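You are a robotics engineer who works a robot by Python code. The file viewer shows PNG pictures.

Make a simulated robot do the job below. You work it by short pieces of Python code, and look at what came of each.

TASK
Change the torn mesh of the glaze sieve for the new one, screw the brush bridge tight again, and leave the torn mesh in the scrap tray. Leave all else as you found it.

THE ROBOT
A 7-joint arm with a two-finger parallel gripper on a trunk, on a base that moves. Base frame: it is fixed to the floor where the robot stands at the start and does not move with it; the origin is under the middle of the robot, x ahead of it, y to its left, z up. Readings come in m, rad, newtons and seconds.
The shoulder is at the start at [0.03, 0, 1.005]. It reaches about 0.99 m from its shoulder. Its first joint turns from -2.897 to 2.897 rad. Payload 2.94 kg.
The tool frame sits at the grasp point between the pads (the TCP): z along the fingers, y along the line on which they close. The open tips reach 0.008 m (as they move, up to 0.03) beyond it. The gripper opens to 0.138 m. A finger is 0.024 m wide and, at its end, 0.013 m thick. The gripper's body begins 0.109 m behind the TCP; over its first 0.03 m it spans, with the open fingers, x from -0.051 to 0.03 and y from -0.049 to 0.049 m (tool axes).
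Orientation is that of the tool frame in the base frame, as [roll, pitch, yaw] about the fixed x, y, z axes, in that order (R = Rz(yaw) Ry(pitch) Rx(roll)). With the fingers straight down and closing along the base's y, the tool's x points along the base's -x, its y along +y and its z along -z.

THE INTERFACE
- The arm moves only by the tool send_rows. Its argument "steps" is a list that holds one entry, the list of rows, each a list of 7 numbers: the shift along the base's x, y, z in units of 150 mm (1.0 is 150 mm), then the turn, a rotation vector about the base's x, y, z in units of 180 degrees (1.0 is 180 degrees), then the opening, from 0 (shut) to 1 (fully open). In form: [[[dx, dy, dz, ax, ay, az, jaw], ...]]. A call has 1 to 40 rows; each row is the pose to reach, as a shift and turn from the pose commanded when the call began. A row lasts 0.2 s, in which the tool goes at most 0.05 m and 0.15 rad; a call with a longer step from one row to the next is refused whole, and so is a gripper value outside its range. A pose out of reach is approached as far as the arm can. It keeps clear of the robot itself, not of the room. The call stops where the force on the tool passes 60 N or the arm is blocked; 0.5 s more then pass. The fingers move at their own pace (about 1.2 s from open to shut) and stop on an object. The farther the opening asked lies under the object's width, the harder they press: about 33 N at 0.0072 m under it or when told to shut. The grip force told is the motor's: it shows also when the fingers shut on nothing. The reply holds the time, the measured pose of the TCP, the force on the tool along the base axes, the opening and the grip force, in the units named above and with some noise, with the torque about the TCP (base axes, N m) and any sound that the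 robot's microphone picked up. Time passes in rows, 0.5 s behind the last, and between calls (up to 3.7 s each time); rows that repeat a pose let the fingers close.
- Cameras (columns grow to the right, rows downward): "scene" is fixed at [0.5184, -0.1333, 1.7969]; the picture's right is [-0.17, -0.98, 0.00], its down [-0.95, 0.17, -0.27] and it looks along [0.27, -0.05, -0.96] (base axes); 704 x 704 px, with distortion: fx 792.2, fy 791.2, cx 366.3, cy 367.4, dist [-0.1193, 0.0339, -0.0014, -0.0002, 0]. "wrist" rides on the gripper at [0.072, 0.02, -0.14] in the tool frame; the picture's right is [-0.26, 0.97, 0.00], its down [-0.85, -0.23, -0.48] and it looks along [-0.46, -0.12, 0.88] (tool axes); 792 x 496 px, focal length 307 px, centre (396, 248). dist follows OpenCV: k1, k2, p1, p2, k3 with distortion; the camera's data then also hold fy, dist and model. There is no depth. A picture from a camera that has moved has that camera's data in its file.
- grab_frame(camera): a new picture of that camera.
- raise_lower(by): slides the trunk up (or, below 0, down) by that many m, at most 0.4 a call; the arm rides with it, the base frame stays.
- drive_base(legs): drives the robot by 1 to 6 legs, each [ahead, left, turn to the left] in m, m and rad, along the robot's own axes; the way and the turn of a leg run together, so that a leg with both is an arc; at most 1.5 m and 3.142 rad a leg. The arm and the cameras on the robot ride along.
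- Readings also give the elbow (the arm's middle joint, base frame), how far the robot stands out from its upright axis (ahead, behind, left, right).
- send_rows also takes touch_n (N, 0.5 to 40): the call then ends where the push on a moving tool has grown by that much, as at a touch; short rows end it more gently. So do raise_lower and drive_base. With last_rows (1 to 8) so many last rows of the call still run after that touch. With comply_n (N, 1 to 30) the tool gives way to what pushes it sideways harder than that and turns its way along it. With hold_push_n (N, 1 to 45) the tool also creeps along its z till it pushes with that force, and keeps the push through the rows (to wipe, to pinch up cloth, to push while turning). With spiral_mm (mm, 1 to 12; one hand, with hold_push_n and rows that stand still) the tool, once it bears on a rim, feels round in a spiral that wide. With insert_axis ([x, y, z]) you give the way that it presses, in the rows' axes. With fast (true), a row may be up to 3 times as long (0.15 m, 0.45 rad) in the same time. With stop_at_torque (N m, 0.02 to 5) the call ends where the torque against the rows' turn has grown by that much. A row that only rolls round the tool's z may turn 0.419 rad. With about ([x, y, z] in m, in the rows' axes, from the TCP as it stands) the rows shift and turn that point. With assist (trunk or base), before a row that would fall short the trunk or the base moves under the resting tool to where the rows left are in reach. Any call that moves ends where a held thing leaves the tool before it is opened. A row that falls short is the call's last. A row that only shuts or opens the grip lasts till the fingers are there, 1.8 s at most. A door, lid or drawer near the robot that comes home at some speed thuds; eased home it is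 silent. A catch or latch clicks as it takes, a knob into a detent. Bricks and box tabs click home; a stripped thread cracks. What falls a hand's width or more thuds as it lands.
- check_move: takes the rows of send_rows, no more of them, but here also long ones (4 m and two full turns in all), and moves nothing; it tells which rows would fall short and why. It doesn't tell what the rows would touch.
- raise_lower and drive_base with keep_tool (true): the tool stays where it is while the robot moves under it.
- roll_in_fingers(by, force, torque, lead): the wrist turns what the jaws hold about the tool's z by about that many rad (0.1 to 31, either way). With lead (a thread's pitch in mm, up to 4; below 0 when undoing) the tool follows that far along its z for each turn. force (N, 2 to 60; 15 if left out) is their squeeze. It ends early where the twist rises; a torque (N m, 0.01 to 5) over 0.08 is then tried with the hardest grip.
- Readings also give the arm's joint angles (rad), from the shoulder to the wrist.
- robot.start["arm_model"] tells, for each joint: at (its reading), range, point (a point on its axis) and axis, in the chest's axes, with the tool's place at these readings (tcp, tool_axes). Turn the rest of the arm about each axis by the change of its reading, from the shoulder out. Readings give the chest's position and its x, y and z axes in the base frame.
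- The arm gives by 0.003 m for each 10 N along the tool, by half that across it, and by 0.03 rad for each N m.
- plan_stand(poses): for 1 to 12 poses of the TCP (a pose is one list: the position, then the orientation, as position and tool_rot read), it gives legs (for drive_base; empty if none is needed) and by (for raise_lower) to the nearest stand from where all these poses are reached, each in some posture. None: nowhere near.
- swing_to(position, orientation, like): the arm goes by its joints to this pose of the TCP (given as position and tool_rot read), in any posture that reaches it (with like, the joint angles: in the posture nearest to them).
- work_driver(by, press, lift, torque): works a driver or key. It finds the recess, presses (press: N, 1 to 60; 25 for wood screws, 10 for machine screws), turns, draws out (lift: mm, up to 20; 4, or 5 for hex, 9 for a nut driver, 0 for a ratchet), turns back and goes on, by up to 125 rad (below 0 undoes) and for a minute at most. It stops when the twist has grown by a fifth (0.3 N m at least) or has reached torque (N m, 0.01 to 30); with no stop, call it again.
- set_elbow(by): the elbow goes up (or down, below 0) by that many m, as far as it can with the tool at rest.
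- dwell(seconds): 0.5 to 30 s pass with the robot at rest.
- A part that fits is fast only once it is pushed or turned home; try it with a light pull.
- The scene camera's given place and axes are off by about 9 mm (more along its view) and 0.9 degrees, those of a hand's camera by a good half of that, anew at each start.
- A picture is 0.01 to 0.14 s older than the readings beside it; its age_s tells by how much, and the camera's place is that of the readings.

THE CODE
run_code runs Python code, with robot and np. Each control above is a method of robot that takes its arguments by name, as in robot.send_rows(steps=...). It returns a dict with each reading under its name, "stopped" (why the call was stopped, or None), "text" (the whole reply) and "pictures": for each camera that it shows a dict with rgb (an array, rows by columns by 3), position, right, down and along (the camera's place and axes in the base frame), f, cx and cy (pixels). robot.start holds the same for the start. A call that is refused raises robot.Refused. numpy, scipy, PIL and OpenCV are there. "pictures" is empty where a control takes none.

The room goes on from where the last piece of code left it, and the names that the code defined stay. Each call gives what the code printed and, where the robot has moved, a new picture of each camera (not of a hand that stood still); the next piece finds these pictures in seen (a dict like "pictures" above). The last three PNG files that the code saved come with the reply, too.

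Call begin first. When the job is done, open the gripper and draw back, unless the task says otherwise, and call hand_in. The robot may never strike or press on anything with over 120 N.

Request:
begin()

```text
The code runs in /workdir/runs/start0.
time: 0.0
position: [0.4296, -0.0533, 1.1531]
tool_rot: [-3.141, 0.001, 3.14]
force: [-0.1, 0.0, -0.4]
ft_torque: [-0.01, 0.0, 0.01]
width: 0.138
grip_force: 0.1
joint angles: [0.232, 0.065, 0.105, 1.421, -0.007, 1.656, -0.129]
elbow: [0.0884, -0.0094, 1.3616]
trunk travel left (down, up): [-0.225, 0.229]
robot x, y, heading: [-0.0009, 0.0017, -0.002]
stands out: [0.48, 0.283, 0.283, 0.283]
chest position: [0.0, -0.0009, 1.0048]
chest axes: [[1.0, 0.0, 0.0], [0.0, 1.0, 0.0], [0.0, 0.0, 1.0]]
at 0 s; pictures: scene, wrist
```

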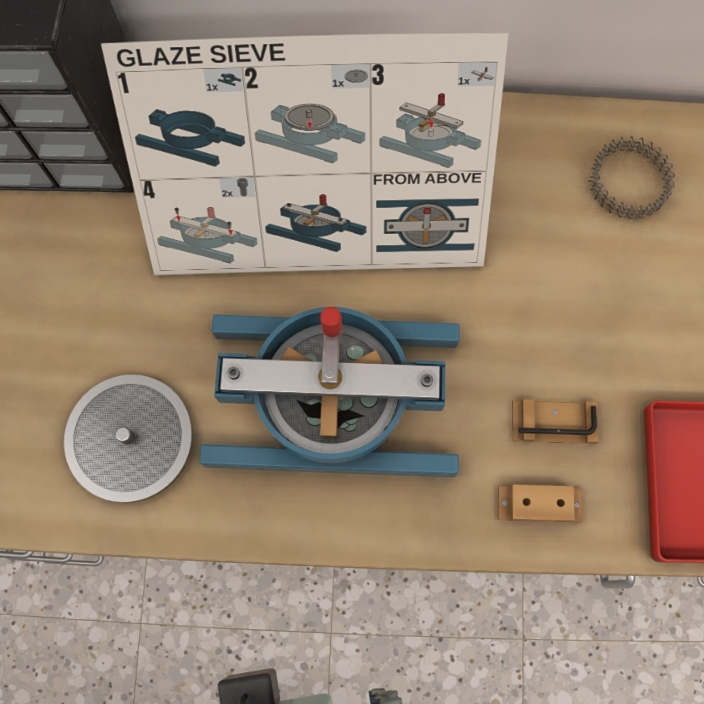

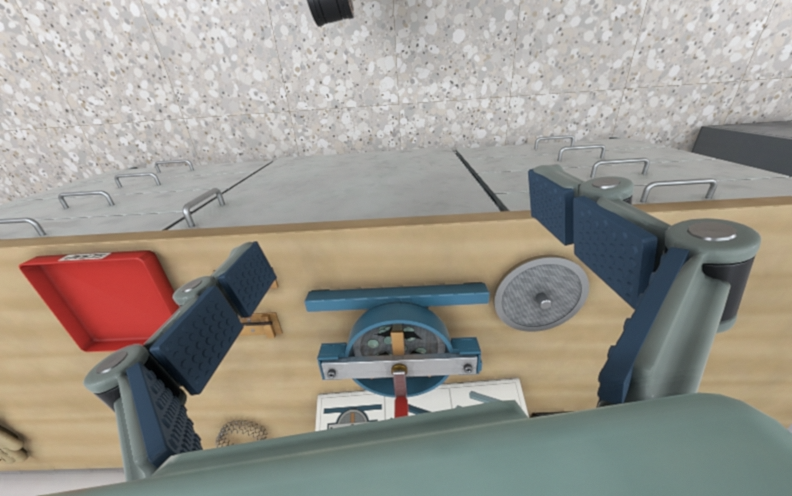

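```python
from PIL import Image
import cv2, os
print(os.getcwd())
s=robot.start
print({k:v for k,v in s.items() if k not in('pictures',)})
p=s['pictures']['scene']
print({k:v for k,v in p.items() if k!='rgb'})
print({k:v for k,v in s['pictures']['wrist'].items() if k!='rgb'})
def crop(img,x0,y0,x1,y1,sc,name):
    im=Image.fromarray(img).crop((x0,y0,x1,y1)).resize((int((x1-x0)*sc),int((y1-y0)*sc)),Image.BICUBIC); im.save(name)
crop(p['rgb'],90,20,520,290,3,'a.png')
crop(p['rgb'],180,290,480,490,4,'b.png')
crop(p['rgb'],480,370,704,580,4,'c.png')
```

```text
/workdir/runs/start0
{'stopped': None, 'text': 'time: 0.0\nposition: [0.4296, -0.0533, 1.1531]\ntool_rot: [-3.141, 0.001, 3.14]\nforce: [-0.1, 0.0, -0.4]\nft_torque: [-0.01, 0.0, 0.01]\nwidth: 0.138\ngrip_force: 0.1\njoint angles: [0.232, 0.065, 0.105, 1.421, -0.007, 1.656, -0.129]\nelbow: [0.0884, -0.0094, 1.3616]\ntrunk travel left (down, up): [-0.225, 0.229]\nrobot x, y, heading: [-0.0009, 0.0017, -0.002]\nstands out: [0.48, 0.283, 0.283, 0.283]\nchest position: [0.0, -0.0009, 1.0048]\nchest axes: [[1.0, 0.0, 0.0], [0.0, 1.0, 0.0], [0.0, 0.0, 1.0]]', 'time': 0.0, 'position': [0.4296, -0.0533, 1.1531], 'tool_rot': [-3.141, 0.001, 3.14], 'force': [-0.1, 0.0, -0.4], 'ft_torque': [-0.01, 0.0, 0.01], 'width': 0.138, 'grip_force': 0.1, 'joint angles': [0.232, 0.065, 0.105, 1.421, -0.007, 1.656, -0.129], 'elbow': [0.0884, -0.0094, 1.3616], 'trunk travel left (down, up)': [-0.225, 0.229], 'robot x, y, heading': [-0.0009, 0.0017, -0.002], 'stands out': [0.48, 0.283, 0.283, 0.283], 'chest position': [0.0, -0.0009, 1.0048], 'chest axes': [[1.0, 0.0, 0.0], [0.0, 1.0, 0.0], [0.0, 0.0, 1.0]], 'arm_model': {'at': [0.23248, 0.06388, 0.10507, 1.42157, -0.00681, 1.65667, -0.12828], 'range': [[-2.86234, 2.86234], [-1.46608, 2.05949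], [-2.56563, 2.56563], [0.03491, 2.56563], [-2.86234, 2.86234], [-2.00713, 2.00713], [-3.00197, 3.00197]], 'point': [[0.03, 0.0, -0.14], [0.03, 0.0, 0.0], [0.0367, -0.0016, 0.1078], [0.0862, -0.0096, 0.3571], [0.1939, -0.0238, 0.4008], [0.4291, -0.0541, 0.4212], [0.4291, -0.0541, 0.3512]], 'axis': [[0.0, 0.0, -1.0], [0.2305, 0.9731, 0.0], [0.062, -0.0147, 0.998], [0.1274, 0.9918, 0.0067], [0.9881, -0.1275, 0.0857], [0.128, 0.9918, -0.0001], [0.0, -0.0001, -1.0]], 'slides': [False, False, False, False, False, False, False], 'tcp': [0.4291, -0.0541, 0.1492], 'tool_axes': [[-1.0, 0.0, 0.0], [0.0, 1.0, -0.0001], [0.0, -0.0001, -1.0]]}}
{'position': array([ 0.5184, -0.1333,  1.7969]), 'right': array([-0.1745, -0.9847,  0.    ]), 'down': array([-0.9473,  0.1679, -0.2728]), 'along': array([ 0.2686, -0.0476, -0.9621]), 'f': 792.2, 'cx': 366.3, 'cy': 367.4, 'fy': 791.2, 'dist': array([-0.1193,  0.0339, -0.0014, -0.0002,  0.    ]), 'model': 'radial', 'age_s': 0.035}
{'position': array([ 0.3563, -0.0343,  1.2938]), 'right': array([0.2623, 0.965 , 0.001 ]), 'down': array([ 0.8488, -0.2312,  0.4755]), 'along': array([ 0.459 , -0.1239, -0.8798]), 'f': 307.1, 'cx': 396.0, 'cy': 248.0, 'age_s': 0.028}
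at 0 s; pictures: a.png, b.png, c.png
```

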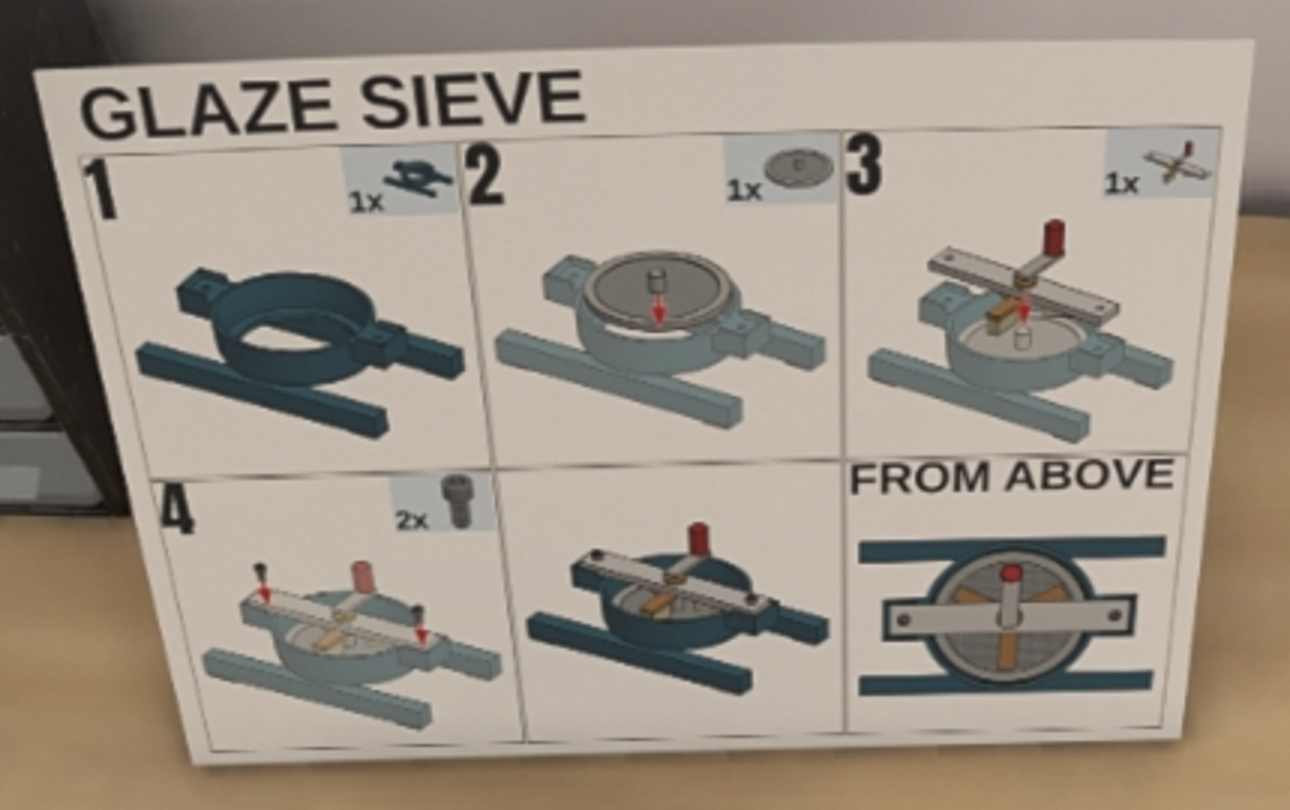

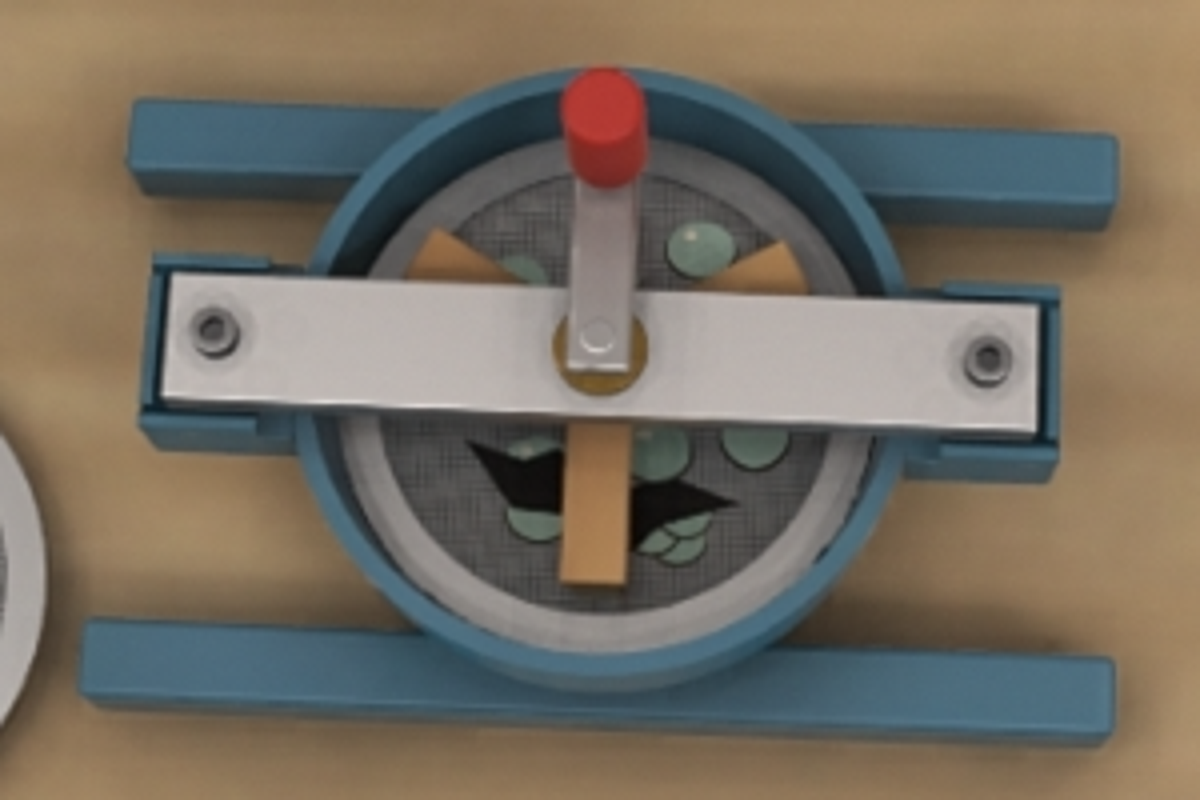

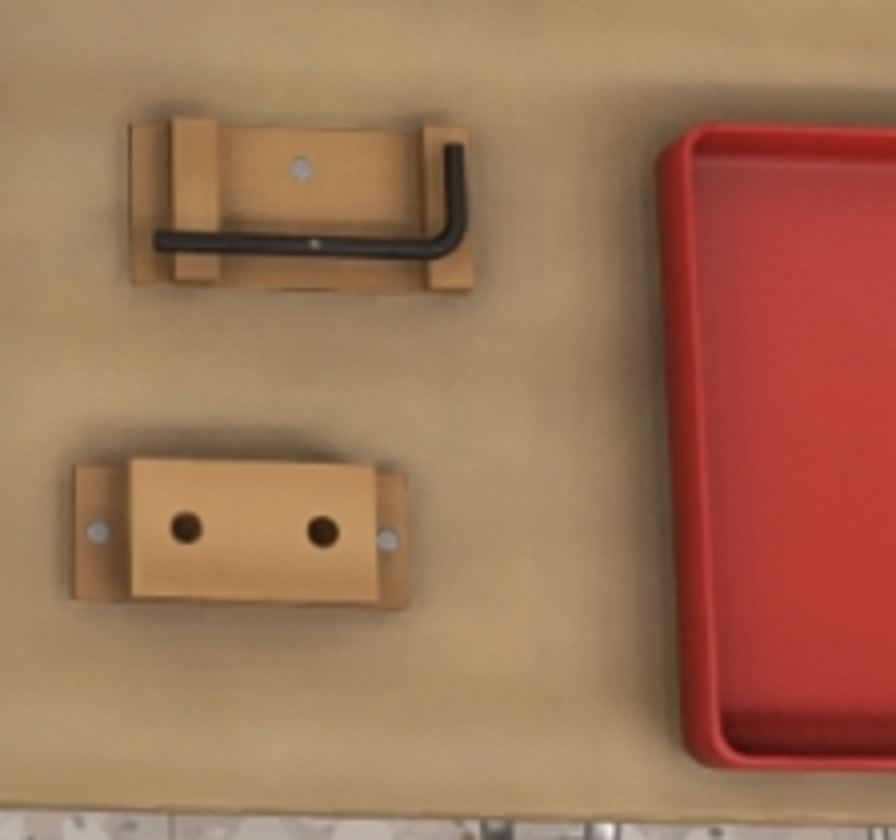

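```python
from scipy.spatial.transform import Rotation as Rot
np.set_printoptions(precision=4,suppress=True)
def ray(p,u,v):
    if 'dist' in p and p.get('dist') is not None:
        K=np.array([[p['f'],0,p['cx']],[0,p.get('fy',p['f']),p['cy']],[0,0,1]])
        x,y=cv2.undistortPoints(np.array([[[u,v]]],float),K,np.array(p['dist']))[0,0]
    else:
        x,y=(u-p['cx'])/p['f'],(v-p['cy'])/p['f']
    d=x*np.array(p['right'])+y*np.array(p['down'])+np.array(p['along'])
    return np.array(p['position']),d/np.linalg.norm(d)
def onz(p,u,v,z):
    o,d=ray(p,u,v); return o+d*(z-o[2])/d[2]
def tri(obs):
    A=np.zeros((3,3));b=np.zeros(3);rs=[]
    for p,u,v in obs:
        o,d=ray(p,u,v);M=np.eye(3)-np.outer(d,d);A+=M;b+=M@o;rs.append((o,M))
    X=np.linalg.solve(A,b)
    return X,[round(float(np.linalg.norm(M@(X-o))),4) for o,M in rs]
def proj(p,X):
    d=np.array(X)-p['position'];x,y,z=d@p['right'],d@p['down'],d@p['along']
    x/=z;y/=z
    if 'dist' in p:
        k1,k2,p1,p2,k3=p['dist'];r2=x*x+y*y;c=1+k1*r2+k2*r2*r2+k3*r2**3
        x,y=x*c+2*p1*x*y+p2*(r2+2*x*x),y*c+p1*(r2+2*y*y)+2*p2*x*y
    return np.array([p['f']*x+p['cx'],p.get('fy',p['f'])*y+p['cy']])
S0=s['pictures']['scene'];W0=s['pictures']['wrist']
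for n,a,b in [('knob',(123,434),(545,301)),('scrL',(233,372),(470,367)),('scrR',(426,380),(331,373)),('rail near left',(201,448),(487,290)),('rail near right',(458,456),(306,299)),('tray corner',(654,401),(175,300))]:
    print(n,tri([(S0,*a),(W0,*b)]))
crop(W0['rgb'],220,230,620,440,3,'a.png')
```

```text
knob (array([0.7459, 0.1255, 0.8698]), [0.002, 0.002])
scrL (array([ 0.7754, -0.0266,  0.951 ]), [0.0017, 0.0017])
scrR (array([ 0.726 , -0.2394,  0.9564]), [0.0029, 0.0029])
rail near left (array([0.7193, 0.0377, 0.8407]), [0.0006, 0.0006])
rail near right (array([ 0.6493, -0.2748,  0.8513]), [0.0067, 0.0067])
tray corner (array([ 0.6586, -0.5769,  0.7699]), [0.0364, 0.0364])
at 0 s; pictures: a.png
```

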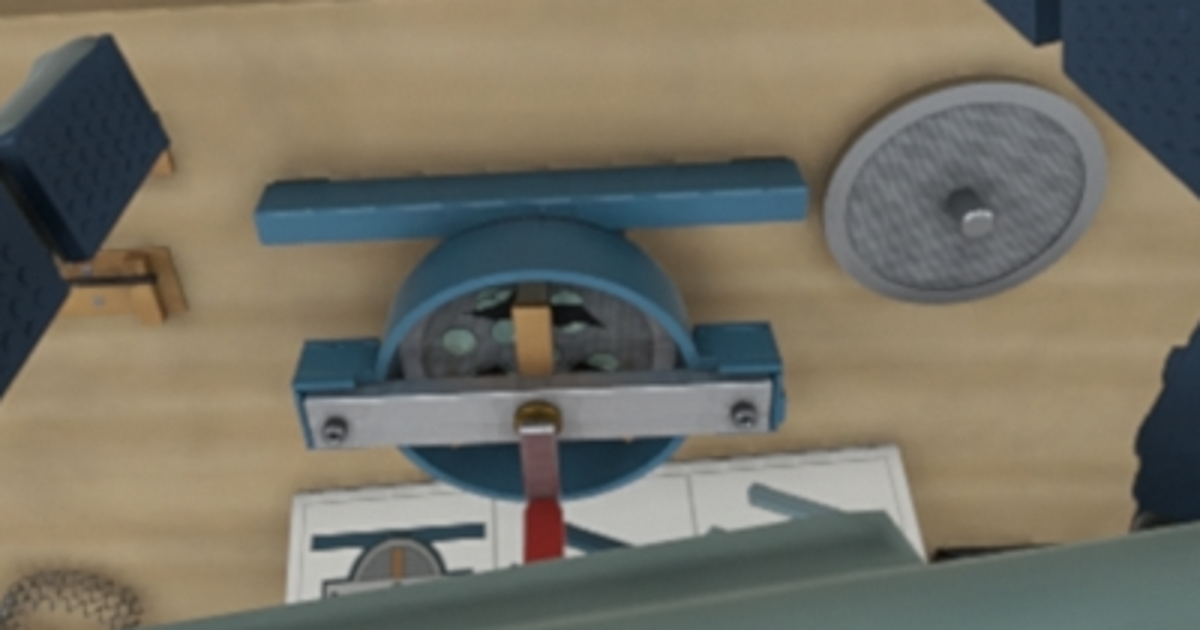

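```python
for n,a,z in [('edgeL',(0,549),.85),('edgeM',(350,566),.85),('edgeR',(704,575),.85),('mesh c',(128,438),.855),('key tipL',(519,430),.875),('key bend',(594,432),.875),('key short',(594,406),.875),('hole1',(526.5,502),.88),('hole2',(560.5,503),.88),('tray NL',(655,560),.88),('tray FL',(650,402),.88),('card L',(155,275),.85),('card R',(484,266),.85),('ring',(632,178),.86),('backwall',(600,96),.85)]:
    print(n,onz(S0,*a,z))
D=[np.pi,0,np.pi]
print(robot.plan_stand(poses=[[0.775,-0.027,1.0]+D,[0.726,-0.239,1.1]+D,[0.745,0.125,0.87]+D,[0.65,-0.42,0.87]+D,[0.58,-0.6,0.9]+D]))
```

```text
edgeL [0.6355 0.2931 0.85  ]
edgeM [ 0.5481 -0.1192  0.85  ]
edgeR [ 0.4592 -0.5309  0.85  ]
mesh c [0.7437 0.1219 0.855 ]
key tipL [ 0.6677 -0.3442  0.875 ]
key bend [ 0.6491 -0.4328  0.875 ]
key short [ 0.6801 -0.4407  0.875 ]
hole1 [ 0.5823 -0.3329  0.88  ]
hole2 [ 0.5738 -0.3719  0.88  ]
tray NL [ 0.4891 -0.4655  0.88  ]
tray FL [ 0.6717 -0.5082  0.88  ]
card L [0.9534 0.0681 0.85  ]
card R [ 0.8907 -0.3541  0.85  ]
ring [ 0.9786 -0.5783  0.86  ]
backwall [ 1.1176 -0.5748  0.85  ]
{'stopped': None, 'text': 'legs: [[0.225, -0.15, 0.0]]\nby: 0.1', 'legs': [[0.225, -0.15, 0.0]], 'by': 0.1, 'pictures': {}}
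at 0 s; pictures: scene, wrist
```

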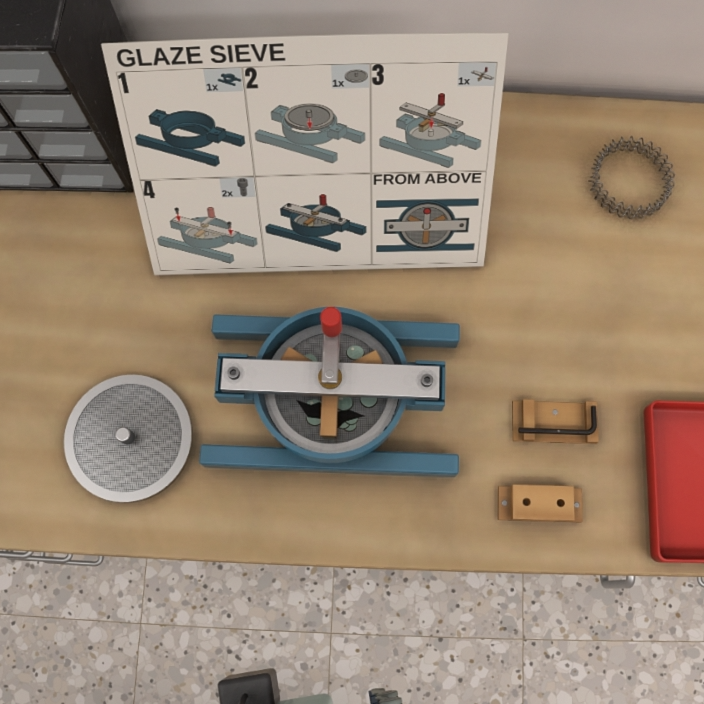

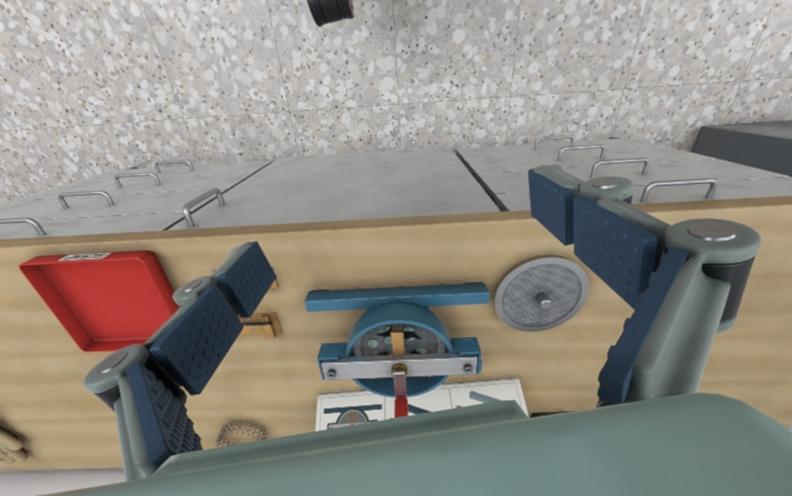

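```python
TH=np.radians(-12.1)
U=np.array([np.cos(TH),np.sin(TH),0]);V=np.array([-np.sin(TH),np.cos(TH),0]);Z=np.array([0,0,1.])
RT=np.stack([U,V,Z],1)
def T(u,v,z): return u*U+v*V+z*Z
def toT(X): return RT.T@np.array(X)
last=s
def show(r,full=False):
    global last
    last=r
    if full: print(r['text']);return
    print('t',r.get('time'),'uvz',toT(r['position']),'rot',r['tool_rot'],'F',toT(r['force']).round(1),'M',toT(r['ft_torque']).round(2),'w',r['width'],'g',r['grip_force'],'stop',r['stopped'])
    known=('time','position','tool_rot','force:','ft_torque','width','grip_force','joint angles','elbow','trunk travel','robot x','stands out','chest ')
    for l in r['text'].split('\n'):
        if not l.startswith(known): print('   >',l)
r=robot.raise_lower(by=0.1);show(r)
b=T(0.17,-0.08,0)
r=robot.drive_base(legs=[[0,0,TH],[0.17,-0.08,0]]);show(r,True)
```

```text
t 1.8 uvz [0.431  0.0377 1.2543] rot [-3.141, 0.001, 3.14] F [ 0.6 -0.2 -0.7] M [-0.   -0.04 -0.03] w 0.138 g 0.1 stop None
time: 4.3
position: [0.5585, -0.2558, 1.2541]
tool_rot: [-3.141, 0.0, 2.932]
force: [1.0, 0.1, 0.0]
ft_torque: [0.01, 0.01, 0.01]
width: 0.138
grip_force: 0.0
joint angles: [0.234, 0.065, 0.106, 1.415, -0.007, 1.662, -0.129]
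elbow: [0.2328, -0.1434, 1.4589]
trunk travel left (down, up): [-0.323, 0.13]
robot x, y, heading: [0.1507, -0.1147, -0.207]
stands out: [0.48, 0.283, 0.283, 0.283]
chest position: [0.1517, -0.1131, 1.1028]
chest axes: [[0.978, -0.2085, -0.0002], [0.2085, 0.978, 0.0001], [0.0002, -0.0001, 1.0]]
at 4 s; pictures: scene, wrist
```

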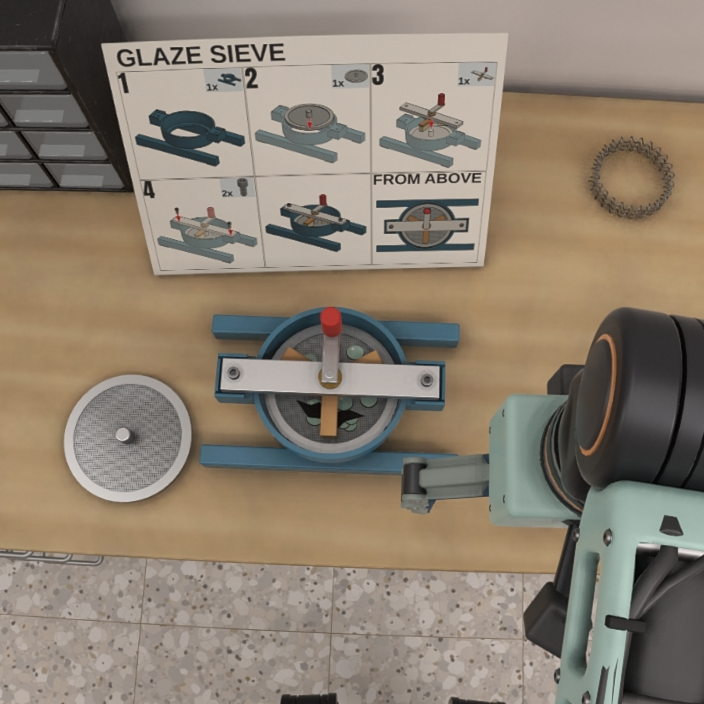

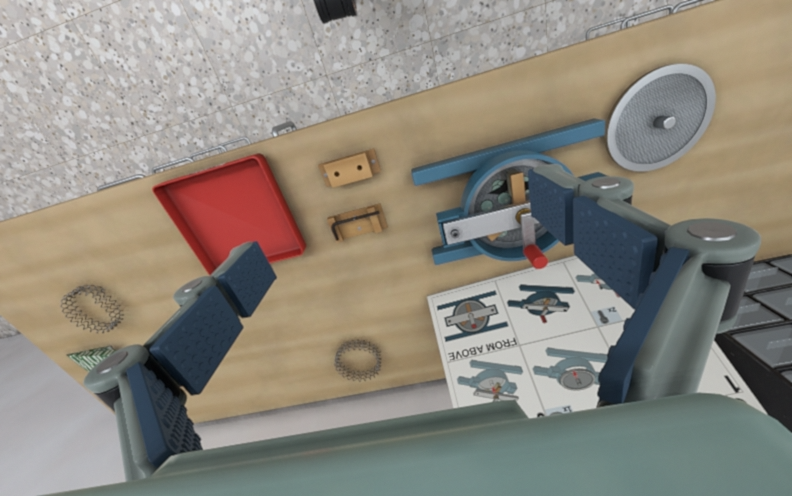

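```python
def Rm(r): return Rot.from_euler('xyz',r['tool_rot']).as_matrix()
def Rd(yaw=0): return Rot.from_euler('z',TH+np.radians(yaw)).as_matrix()@np.diag([-1.,1,-1])
def rotT(axis,deg): return Rot.from_rotvec(np.array(axis)*np.radians(deg)).as_matrix()
JAW=1.0
def mkrows(dp,rv,jaw,sp=0.04,sr=0.12,hold=0,nmin=1):
    n=max(nmin,int(np.ceil(np.linalg.norm(dp)/sp)),int(np.ceil(np.linalg.norm(rv)/sr)))
    rows=[list(map(float,np.r_[dp*(i/n)/0.15,rv*(i/n)/np.pi,jaw])) for i in range(1,n+1)]
    return rows+[rows[-1]]*hold
def rel(dp=(0,0,0),rv=(0,0,0),w=None,sp=0.04,sr=0.12,hold=0,quiet=False,**kw):
    global JAW,last
    if w is not None: JAW=min(1,w/0.138)
    rows=mkrows(np.array(dp,float),np.array(rv,float),JAW,sp,sr,hold)
    r=robot.send_rows(steps=[rows],**kw)
    if quiet and not r['stopped']: last=r
    else: show(r)
    return r
def goto(P,R=None,w=None,fine=False,quiet=False,**kw):
    dp=np.array(P)-np.array(last['position'])
    rv=np.zeros(3) if R is None else Rot.from_matrix(R@Rm(last).T).as_rotvec()
    r=rel(dp,rv,w,quiet=quiet or fine,**kw)
    if fine and not r['stopped']:
        dp=np.array(P)-np.array(last['position'])
        rv=np.zeros(3) if R is None else Rot.from_matrix(R@Rm(last).T).as_rotvec()
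        r=rel(dp,rv,quiet=quiet,hold=1)
    return r
def chk(P,R):
    dp=np.array(P)-np.array(last['position']);rv=Rot.from_matrix(R@Rm(last).T).as_rotvec()
    print(robot.check_move(steps=[mkrows(dp,rv,JAW)])['text'])
PIC={}
def snap(n,cam='wrist'):
    r=robot.grab_frame(camera=cam); p=dict(r['pictures'][cam]); p['tcp']=np.array(last['position']);p['R']=Rm(last);PIC[n]=p; return p
def zoom(p,c,hw,hh,sc,name,grid=True):
    if isinstance(p,str): p=PIC[p]
    if len(c)==3: c=proj(p,c)
    x0,y0=int(c[0]-hw),int(c[1]-hh)
    im=Image.fromarray(p['rgb']).crop((x0,y0,x0+2*hw,y0+2*hh)).resize((2*hw*sc,2*hh*sc),Image.BICUBIC)
    a=np.array(im)
    if grid:
        st=10 if sc>=6 else 20
        for x in range((x0//st+1)*st,x0+2*hw,st):
            X=int((x-x0+.5)*sc);cv2.line(a,(X,0),(X,8),(255,255,0),1);cv2.putText(a,str(x),(X-12,20),0,.38,(255,255,0),1)
        for y in range((y0//st+1)*st,y0+2*hh,st):
            Y=int((y-y0+.5)*sc);cv2.line(a,(0,Y),(8,Y),(255,255,0),1);cv2.putText(a,str(y),(10,Y+4),0,.38,(255,255,0),1)
    Image.fromarray(a).save(name);print(name,'origin',x0,y0,'scale',sc)
goto(T(0.70,-0.24,1.05),Rd(0));
goto(T(0.70,-0.24,0.96),Rd(0),fine=True);p=snap('k1')
zoom(p,T(0.69,-0.24,0.87),130,110,4,'a.png')
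```

```text
t 6.6 uvz [ 0.7001 -0.2417  1.0501] rot [-3.141, 0.0, 2.932] F [0.4 1.2 0. ] M [ 0.    0.   -0.01] w 0.138 g 0.1 stop None
   > joints allow a turn about the tool's z of: [4.014, -3.316]
t 8.8 uvz [ 0.7009 -0.2397  0.96  ] rot [-3.141, 0.0, 2.932] F [ 0.5 -0.1  1.1] M [ 0.01 -0.01  0.  ] w 0.138 g 0.1 stop None
   > joints allow a turn about the tool's z of: [4.014, -3.491]
a.png origin 261 67 scale 4
at 9 s; pictures: scene, wrist, a.png
```

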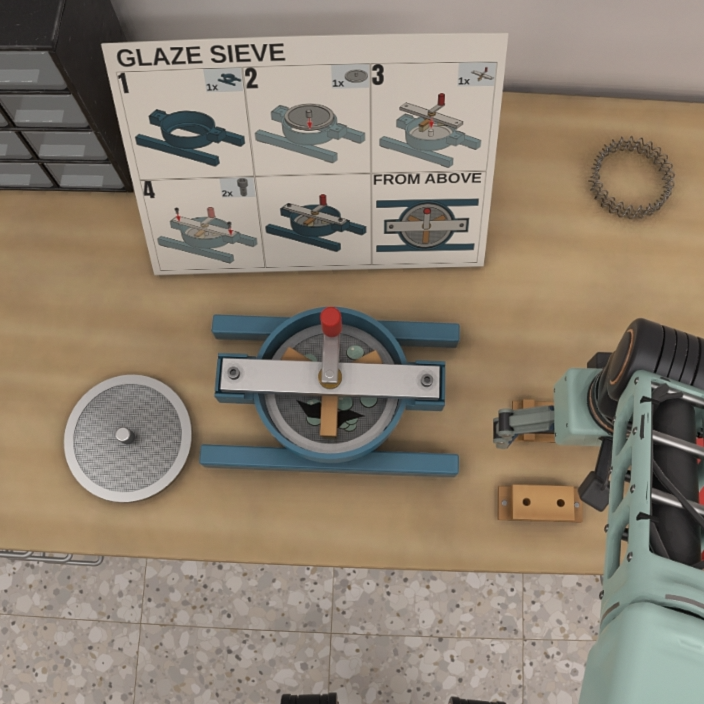

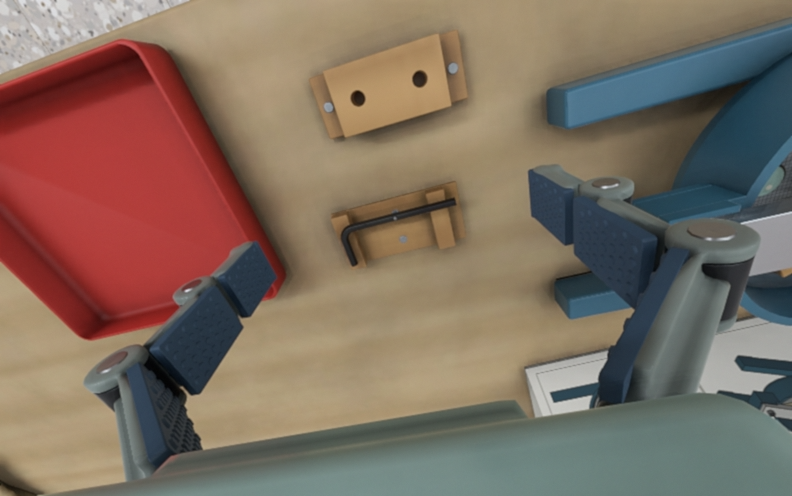

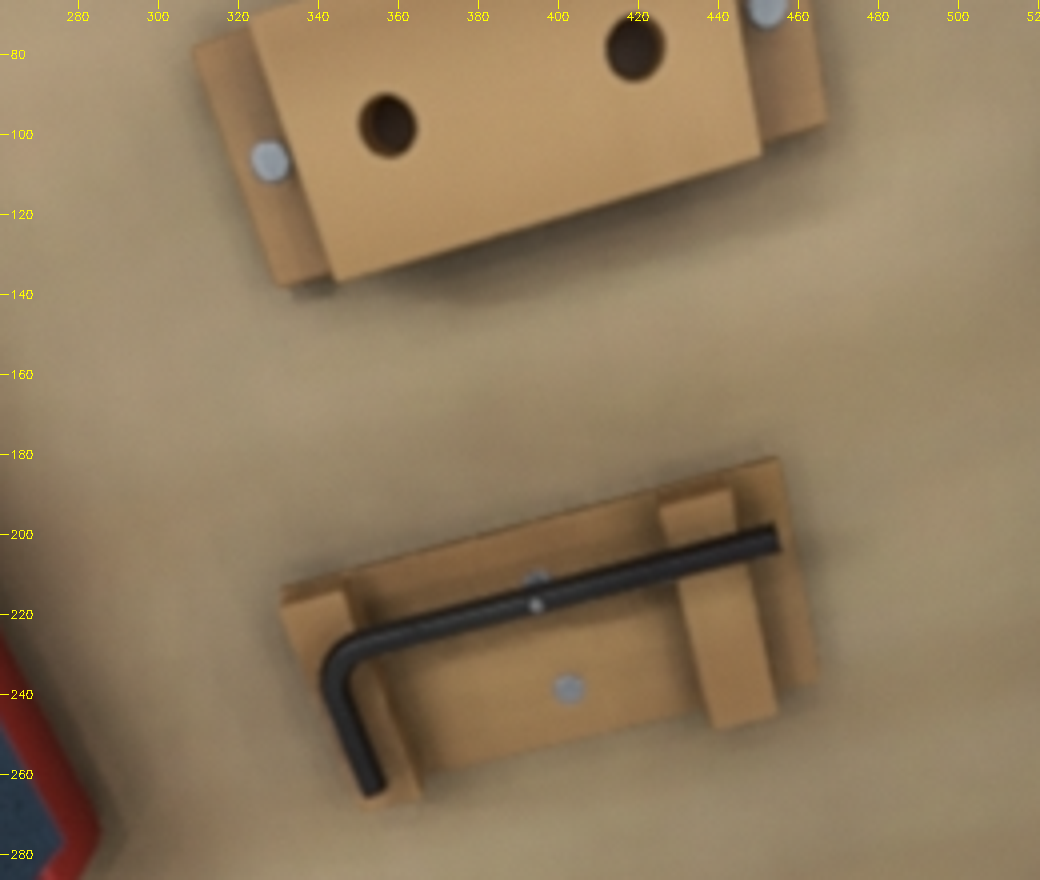

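```python
_show=show
def show(r,full=False):
    global last
    last=r
    if full: print(r['text']);return
    print('t',r.get('time'),'uvz',toT(r['position']),'rot',r['tool_rot'],'F',toT(r['force']).round(1),'M',toT(r['ft_torque']).round(2),'w',r['width'],'g',r['grip_force'],'stop',r['stopped'])
    known=('time','position','tool_rot','force:','ft_torque','width','grip_force','joint angles','elbow','trunk travel','robot x','stands out','chest ','joints allow')
    for l in r['text'].split('\n'):
        if not l.startswith(known): print('   >',l)
views=[('c1',(0.66,-0.24,0.93),Rd(0)),('c2',(0.68,-0.25,0.94),Rd(45)),('c3',(0.68,-0.24,0.94),Rd(90)),('c4',(0.67,-0.25,1.0),Rd(135)),('c5',(0.66,-0.24,0.95),Rd(175)),('c6',(0.68,-0.27,1.0),Rd(60)),('c7',(0.68,-0.25,0.94),Rd(-45)),('c8',(0.68,-0.24,0.94),Rd(-90)),('c9',(0.66,-0.24,0.95),Rd(-140)),('c10',(0.62,-0.24,1.02),Rd(-20))]
for n,P,R in views:
    goto(T(*P),R,hold=3,quiet=True);snap(n);print(n,toT(last['position']),last['joint angles'])
m=np.vstack([np.hstack([PIC['c%d'%(2*i+j+1)]['rgb'][::2,::2] for j in range(2)]) for i in range(5)])
Image.fromarray(m).save('a.png')
```

```text
c1 [ 0.6595 -0.2393  0.9289] [0.354, 0.487, 0.021, 1.798, -0.014, 0.857, -0.318]
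c2 [ 0.6802 -0.2516  0.9412] [0.49, 0.532, 0.194, 1.695, -0.124, 0.929, -1.033]
c3 [ 0.6806 -0.2398  0.9409] [0.602, 0.546, 0.37, 1.709, -0.234, 0.935, -1.709]
c4 [ 0.6693 -0.2508  0.9995] [0.782, 0.476, 0.567, 1.676, -0.279, 1.073, -2.482]
c5 [ 0.6588 -0.2402  0.9493] [0.935, 0.59, 0.803, 1.778, -0.506, 0.991, -2.981]
c6 [ 0.6825 -0.2688  0.9998] [0.684, 0.497, 0.421, 1.602, -0.225, 1.087, -1.251]
c7 [ 0.6791 -0.2501  0.9399] [0.347, 0.52, 0.005, 1.707, -0.007, 0.913, 0.449]
c8 [ 0.6805 -0.2394  0.9403] [0.192, 0.522, -0.173, 1.714, 0.106, 0.916, 1.162]
c9 [ 0.6588 -0.2402  0.9497] [0.038, 0.476, -0.382, 1.789, 0.216, 0.909, 1.927]
c10 [ 0.6219 -0.2406  1.021 ] [0.332, 0.278, -0.035, 1.824, 0.002, 1.047, -0.012]
at 36 s; pictures: scene, wrist, a.png
```

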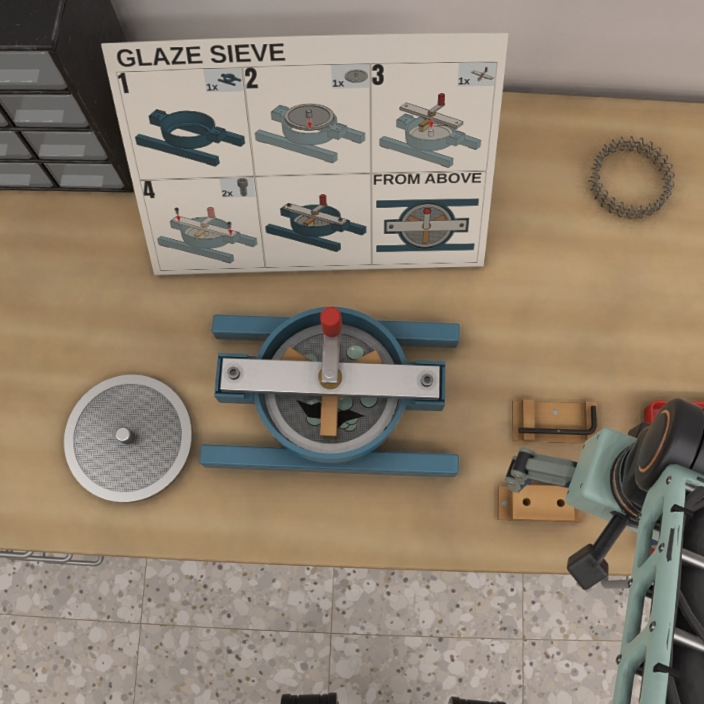

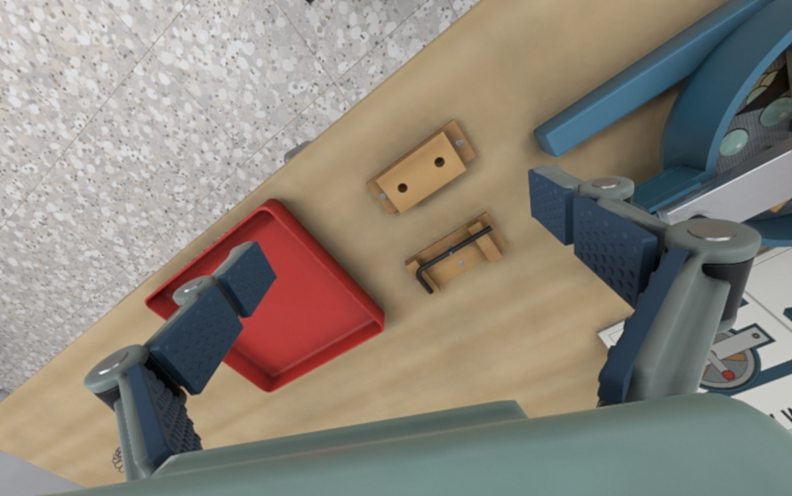

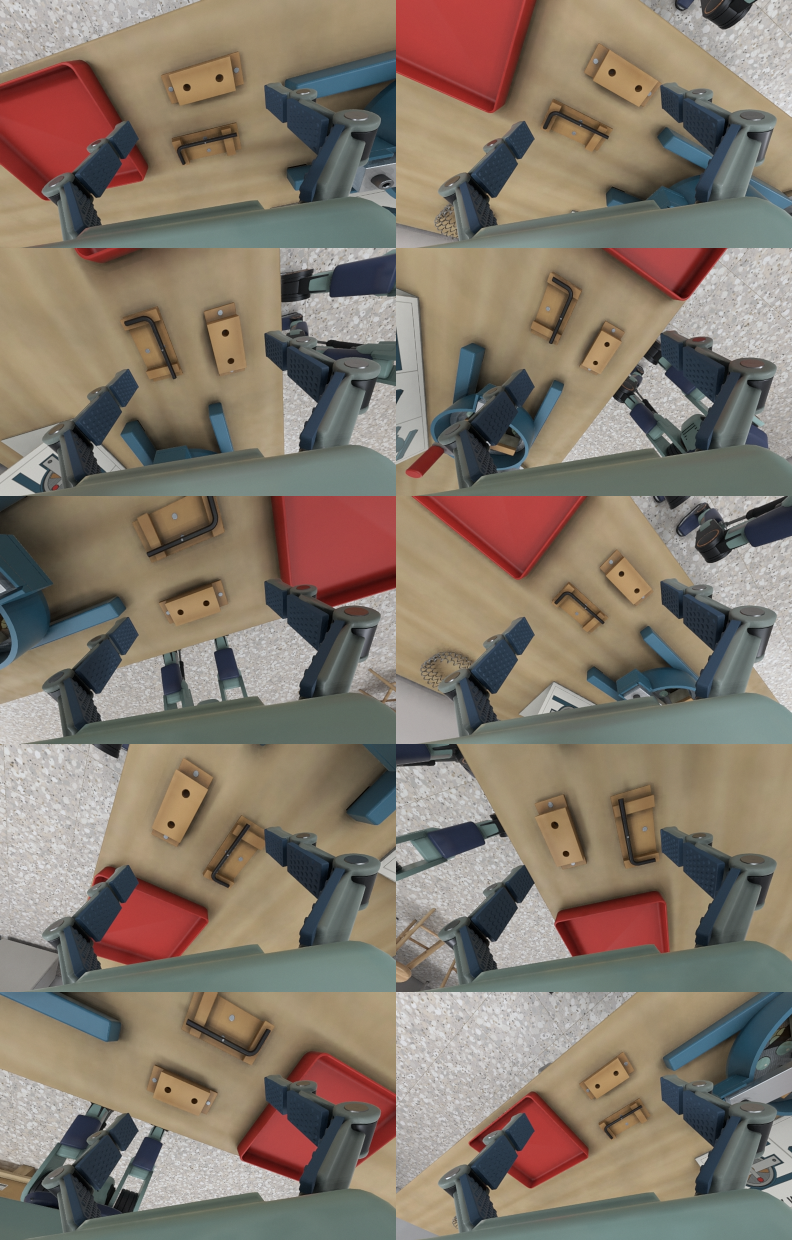

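```python
from scipy import ndimage as ndi
from scipy.optimize import least_squares
F0={'h1':tri([(PIC['k1'],419.3,78.3),(PIC['c10'],439,161),(PIC['c3'],461,226)])[0],
'h2':tri([(PIC['k1'],357.5,97.7),(PIC['c10'],402,188),(PIC['c3'],450,170)])[0],
'f1':tri([(PIC['k1'],452.5,68),(PIC['c10'],459,143),(PIC['c8'],310,121)])[0],
'f2':tri([(PIC['k1'],328,106.7),(PIC['c10'],382,196),(PIC['c3'],442,138)])[0],
'f3':tri([(PIC['k1'],402.7,238.7),(PIC['c10'],461,264),(PIC['c3'],295,206)])[0]}
for k in F0: print(k,toT(F0[k]))
def blob(p,c,kind,rad=14):
    x0,y0=int(c[0])-rad-8,int(c[1])-rad-8
    if x0<0 or y0<0 or x0+2*rad+17>792 or y0+2*rad+17>496: return None
    a=p['rgb'][y0:y0+2*rad+17,x0:x0+2*rad+17].astype(float)
    if kind=='h': 
        g=a[...,0]; m=g<(0.5*np.median(g)+0.5*np.percentile(g,1.0))+8
    else:
        g=(a[...,2]-a[...,0]); g=ndi.gaussian_filter(g,.6); m=(g>-22)&(a[...,2]>85)
    l,n=ndi.label(m);best=None
    for i in range(1,n+1):
        ys,xs=np.nonzero(l==i)
        if len(ys)<12 or len(ys)>400 or xs.min()==0 or ys.min()==0 or xs.max()==m.shape[1]-1 or ys.max()==m.shape[0]-1: continue
        q=np.array([xs.mean()+x0,ys.mean()+y0]);d=np.linalg.norm(q-c)
        if d<rad and(best is None or d<best[0]): best=(d,q,len(ys))
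    return best
OBS=[]
names=['k1']+['c%d'%i for i in range(1,11)]
for n in names:
    for k in F0:
        b=blob(PIC[n],proj(PIC[n],F0[k]),k[0])
        if b: OBS.append((n,k,b[1],b[2]))
print(len(OBS))
def corr(p,x):
    R=p['R'];q=dict(p)
    dR=R@Rot.from_rotvec(x[3:6]).as_matrix()@R.T
    q['position']=np.array(p['position'])+R@x[:3]
    for k in('right','down','along'): q[k]=dR@np.array(p[k])
    if len(x)>6: q['f']=p['f']*(1+x[6])
    return q
keys=list(F0)
def res(x):
    return np.concatenate([proj(corr(PIC[n],x[:6]),x[6+3*keys.index(k):9+3*keys.index(k)])-uv for n,k,uv,_ in OBS]+[x[:3]/0.005*.5,x[3:6]/0.01*.5])
x0=np.r_[np.zeros(6),np.concatenate([F0[k] for k in keys])]
sol=least_squares(res,x0,loss='soft_l1',f_scale=0.7,x_scale=0.001)
print(sol.x[:6]);
for i,k in enumerate(keys): print(k,toT(sol.x[6+3*i:9+3*i]))
e=res(sol.x)[:-6].reshape(-1,2)
for o,ee in zip(OBS,e): print(o[0],o[1],o[2].round(1),o[3],ee.round(1))
for n in names:
    p=PIC[n];print(p['R'].T@(p['position']-p['tcp']),p['R'].T@p['along'])
```

```text
h1 [ 0.6349 -0.203   0.8625]
h2 [ 0.6355 -0.2474  0.8624]
f1 [ 0.6339 -0.1768  0.8482]
f2 [ 0.6347 -0.2701  0.8543]
f3 [ 0.761  -0.2467  0.8405]
52
[-0.0085  0.0031  0.0014  0.0122 -0.      0.0061]
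h1 [ 0.6392 -0.2051  0.8811]
h2 [ 0.6393 -0.2459  0.8812]
f1 [ 0.6391 -0.1817  0.867 ]
f2 [ 0.6393 -0.2693  0.867 ]
f3 [ 0.753  -0.2457  0.8643]
k1 h1 [419.3  78.4] 194 [ 0.3 -0.6]
k1 h2 [357.5  98. ] 175 [-0.1 -0.4]
k1 f1 [452.6  67.7] 89 [ 0.8 -0.9]
k1 f2 [328.1 106.7] 80 [-0.3 -0.1]
k1 f3 [402.9 238.7] 33 [0.3 0. ]
c1 h1 [437.9 155.3] 190 [ 0.8 -0.3]
c1 h2 [372.8 174.1] 172 [ 0.6 -0.3]
c1 f1 [471.8 139.5] 78 [ 1.2 -0.1]
c1 f2 [340.9 177.5] 70 [0.7 0.3]
c1 f3 [416.8 299.5] 32 [ 0.9 -0.3]
c2 h1 [484.  176.1] 150 [-0.7  1.2]
c2 h2 [431.2 144.2] 176 [-0.6  1.1]
c2 f1 [506.9 187.4] 28 [-1.6  0.6]
c2 f2 [398.7 121.8] 93 [-0.6  1. ]
c2 f3 [354.7 265.5] 34 [-0.2  0.4]
c3 h1 [460.9 225.2] 126 [ 0.1 -0. ]
c3 h2 [449.9 169.2] 161 [0.  0.1]
c3 f2 [439.4 128.7] 92 [0.3 0. ]
c3 f3 [294.4 205.1] 50 [ 0.6 -0. ]
c4 h1 [398. 229.] 65 [0.2 0.5]
c4 h2 [421.2 191.8] 80 [0.2 0.7]
c4 f2 [433.7 164.2] 47 [0.7 0.4]
c4 f3 [303.  120.7] 46 [-0.1  0.2]
c5 h1 [360.2 231.8] 106 [ 0.7 -1.5]
c5 h2 [411.5 213.6] 115 [ 0.9 -1.2]
c5 f1 [334.5 233.1] 36 [ 1.5 -0.9]
c5 f2 [439.8 196. ] 61 [ 1.3 -0.9]
c5 f3 [348.3  39.6] 104 [ 1.  -1.3]
c6 h1 [480.9 188.6] 84 [-0.1  0.3]
c6 h2 [450.  154.9] 96 [-0.2  0.2]
c6 f2 [429.4 131.5] 52 [-0.3 -0.1]
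c6 f3 [360.8 234.5] 18 [ 0. -0.]
c7 h1 [370.7  98.1] 216 [-1.2  0.2]
c7 h2 [341.4 160.5] 161 [-0.8 -0.2]
c7 f1 [390.9  58.5] 106 [-1.4 -0. ]
c7 f2 [330.6 185.6] 47 [-0.2 -0.8]
c7 f3 [480.4 229.1] 46 [-1.1 -0.2]
c8 h1 [316.6 161.5] 163 [0.8 0.8]
c8 h2 [339.  218.6] 125 [0.8 0.5]
c8 f1 [307.8 120.4] 78 [0.7 1.3]
c8 f2 [353.5 239.2] 31 [-0.  -0.5]
c8 f3 [496.8 169.1] 66 [0.1 1. ]
c9 h1 [334.9 195. ] 130 [-1.7 -0.4]
c9 h2 [387.8 217.3] 115 [-1.5 -0.2]
c9 f1 [308.  175.6] 62 [-1.7 -0.1]
c9 f2 [415.5 221.3] 55 [-1.2  0.3]
c9 f3 [462.8  50.9] 98 [-1.6 -0.3]
c10 h1 [439.1 161.6] 78 [-0.4 -0.3]
c10 h2 [402.  187.4] 70 [-0.6 -0.1]
c10 f1 [458.8 142.6] 37 [ 0.2 -0.1]
c10 f2 [382.7 196. ] 26 [-0.3  0.3]
c10 f3 [460.5 262.8] 13 [0.  0.5]
[ 0.0723  0.0192 -0.1405] [-0.4604 -0.1236  0.8791]
[ 0.0729  0.0188 -0.1401] [-0.4607 -0.1243  0.8788]
[ 0.0724  0.0204 -0.1399] [-0.4592 -0.122   0.8799]
[ 0.0718  0.0206 -0.1386] [-0.4603 -0.1263  0.8788]
[ 0.0711  0.0198 -0.1391] [-0.4592 -0.1256  0.8794]
[ 0.0733  0.0169 -0.1406] [-0.4617 -0.1233  0.8784]
[ 0.073   0.0206 -0.1411] [-0.4605 -0.1234  0.8791]
[ 0.0724  0.0198 -0.1411] [-0.458  -0.1237  0.8803]
[ 0.073   0.0189 -0.1402] [-0.4592 -0.1259  0.8794]
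[ 0.0706  0.0213 -0.1401] [-0.4557 -0.1279  0.8809]
[ 0.0735  0.0205 -0.1398] [-0.4566 -0.1257  0.8807]
at 36 s; pictures: none, as the robot has not moved
```

```python
def snap(n,cam='wrist',k=5):
    rs=[robot.grab_frame(camera=cam) for i in range(k)]
    ps=[r['pictures'][cam] for r in rs];p=dict(ps[-1])
    p['rgb']=np.mean([q['rgb'] for q in ps],0).round().astype(np.uint8)
    for key in('position','right','down','along'): p[key]=np.mean([q[key] for q in ps],0)
    p['sd']=np.std([q['position'] for q in ps],0)
    if cam=='wrist':
        C=np.stack([p['right'],p['down'],p['along']],1)
        p['R']=C@CT.T; p['tcp']=p['position']-p['R']@CP
    PIC[n]=p;return p
CT=np.mean([PIC[n]['R'].T@np.stack([PIC[n]['right'],PIC[n]['down'],PIC[n]['along']],1) for n in names],0)
CT=Rot.from_matrix(CT).as_matrix()
C0=np.stack([W0['right'],W0['down'],W0['along']],1);print(Rm(s).T@C0,CT)
CP=np.array([0.072,0.02,-0.14])
print(robot.grab_frame(camera='wrist')['text'])
views=[('d1',(0.67,-0.25,0.97),rotT(U,30)@Rd(0)),('d2',(0.67,-0.25,0.97),rotT(U,35)@Rd(90)),('d3',(0.67,-0.24,0.97),rotT(U,-25)@Rd(90)),('d4',(0.67,-0.24,0.97),rotT(V,-30)@Rd(0)),('d5',(0.68,-0.25,0.96),rotT(V,20)@Rd(0)),('d6',(0.67,-0.25,0.97),rotT(U,35)@Rd(-90)),('d7',(0.67,-0.24,0.92),Rd(-90)),('d8',(0.67,-0.24,0.92),Rd(0)),('d9',(0.67,-0.25,0.92),Rd(90)),('d10',(0.66,-0.26,1.08),Rd(90))]
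for n,P,R in views:
    goto(T(*P),R,hold=3,quiet=True);p=snap(n);print(n,toT(last['position']),toT(p['tcp']),p['sd'],last['joint angles'])
m=np.vstack([np.hstack([PIC['d%d'%(2*i+j+1)]['rgb'][::2,::2] for j in range(2)]) for i in range(5)])
Image.fromarray(m).save('a.png')
```

```text
[[-0.2608 -0.8496 -0.4583]
 [ 0.9654 -0.2301 -0.1226]
 [-0.0013 -0.4745  0.8803]] [[-0.2626 -0.8486 -0.4592]
 [ 0.9649 -0.2311 -0.1247]
 [-0.0003 -0.4759  0.8795]]
taken
d1 [ 0.6689 -0.2513  0.9705] [ 0.6679 -0.2516  0.9702] [0. 0. 0.] [0.691, 0.661, 0.159, 1.492, 0.361, 1.297, -0.707]
d2 [ 0.6705 -0.2489  0.9689] [ 0.6706 -0.2495  0.9684] [0. 0. 0.] [0.941, 0.766, 0.52, 1.447, 0.182, 1.312, -2.136]
d3 [ 0.6696 -0.24    0.9698] [ 0.6677 -0.2407  0.9702] [0. 0. 0.] [0.255, 0.431, 0.197, 1.854, -0.667, 0.937, -1.222]
d4 [ 0.6703 -0.2409  0.9701] [ 0.6691 -0.2401  0.9713] [0. 0. 0.] [0.792, 0.237, 0.372, 2.204, 0.552, 0.274, -0.949]
d5 [ 0.6797 -0.2485  0.9598] [ 0.6783 -0.2494  0.9604] [0. 0. 0.] [0.281, 0.745, -0.01, 1.3, -0.096, 1.433, -0.26]
d6 [ 0.6692 -0.2508  0.9707] [ 0.6694 -0.2503  0.9697] [0. 0. 0.] [0.504, 0.707, -0.162, 1.45, 0.59, 1.428, 0.703]
d7 [ 0.6696 -0.2393  0.9202] [ 0.669  -0.2379  0.9198] [0. 0. 0.] [0.07, 0.55, -0.339, 1.766, 0.234, 0.869, 1.061]
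d8 [ 0.6709 -0.2397  0.9184] [ 0.6714 -0.2402  0.9198] [0. 0. 0.] [0.339, 0.524, 0.016, 1.775, -0.016, 0.836, -0.316]
d9 [ 0.6701 -0.2507  0.9205] [ 0.669  -0.2512  0.9217] [0. 0. 0.] [0.632, 0.56, 0.37, 1.752, -0.257, 0.876, -1.719]
d10 [ 0.6594 -0.259   1.0808] [ 0.6605 -0.2587  1.0809] [0. 0. 0.] [0.693, 0.354, 0.415, 1.566, -0.15, 1.253, -1.822]
at 64 s; pictures: scene, wrist, a.png
```

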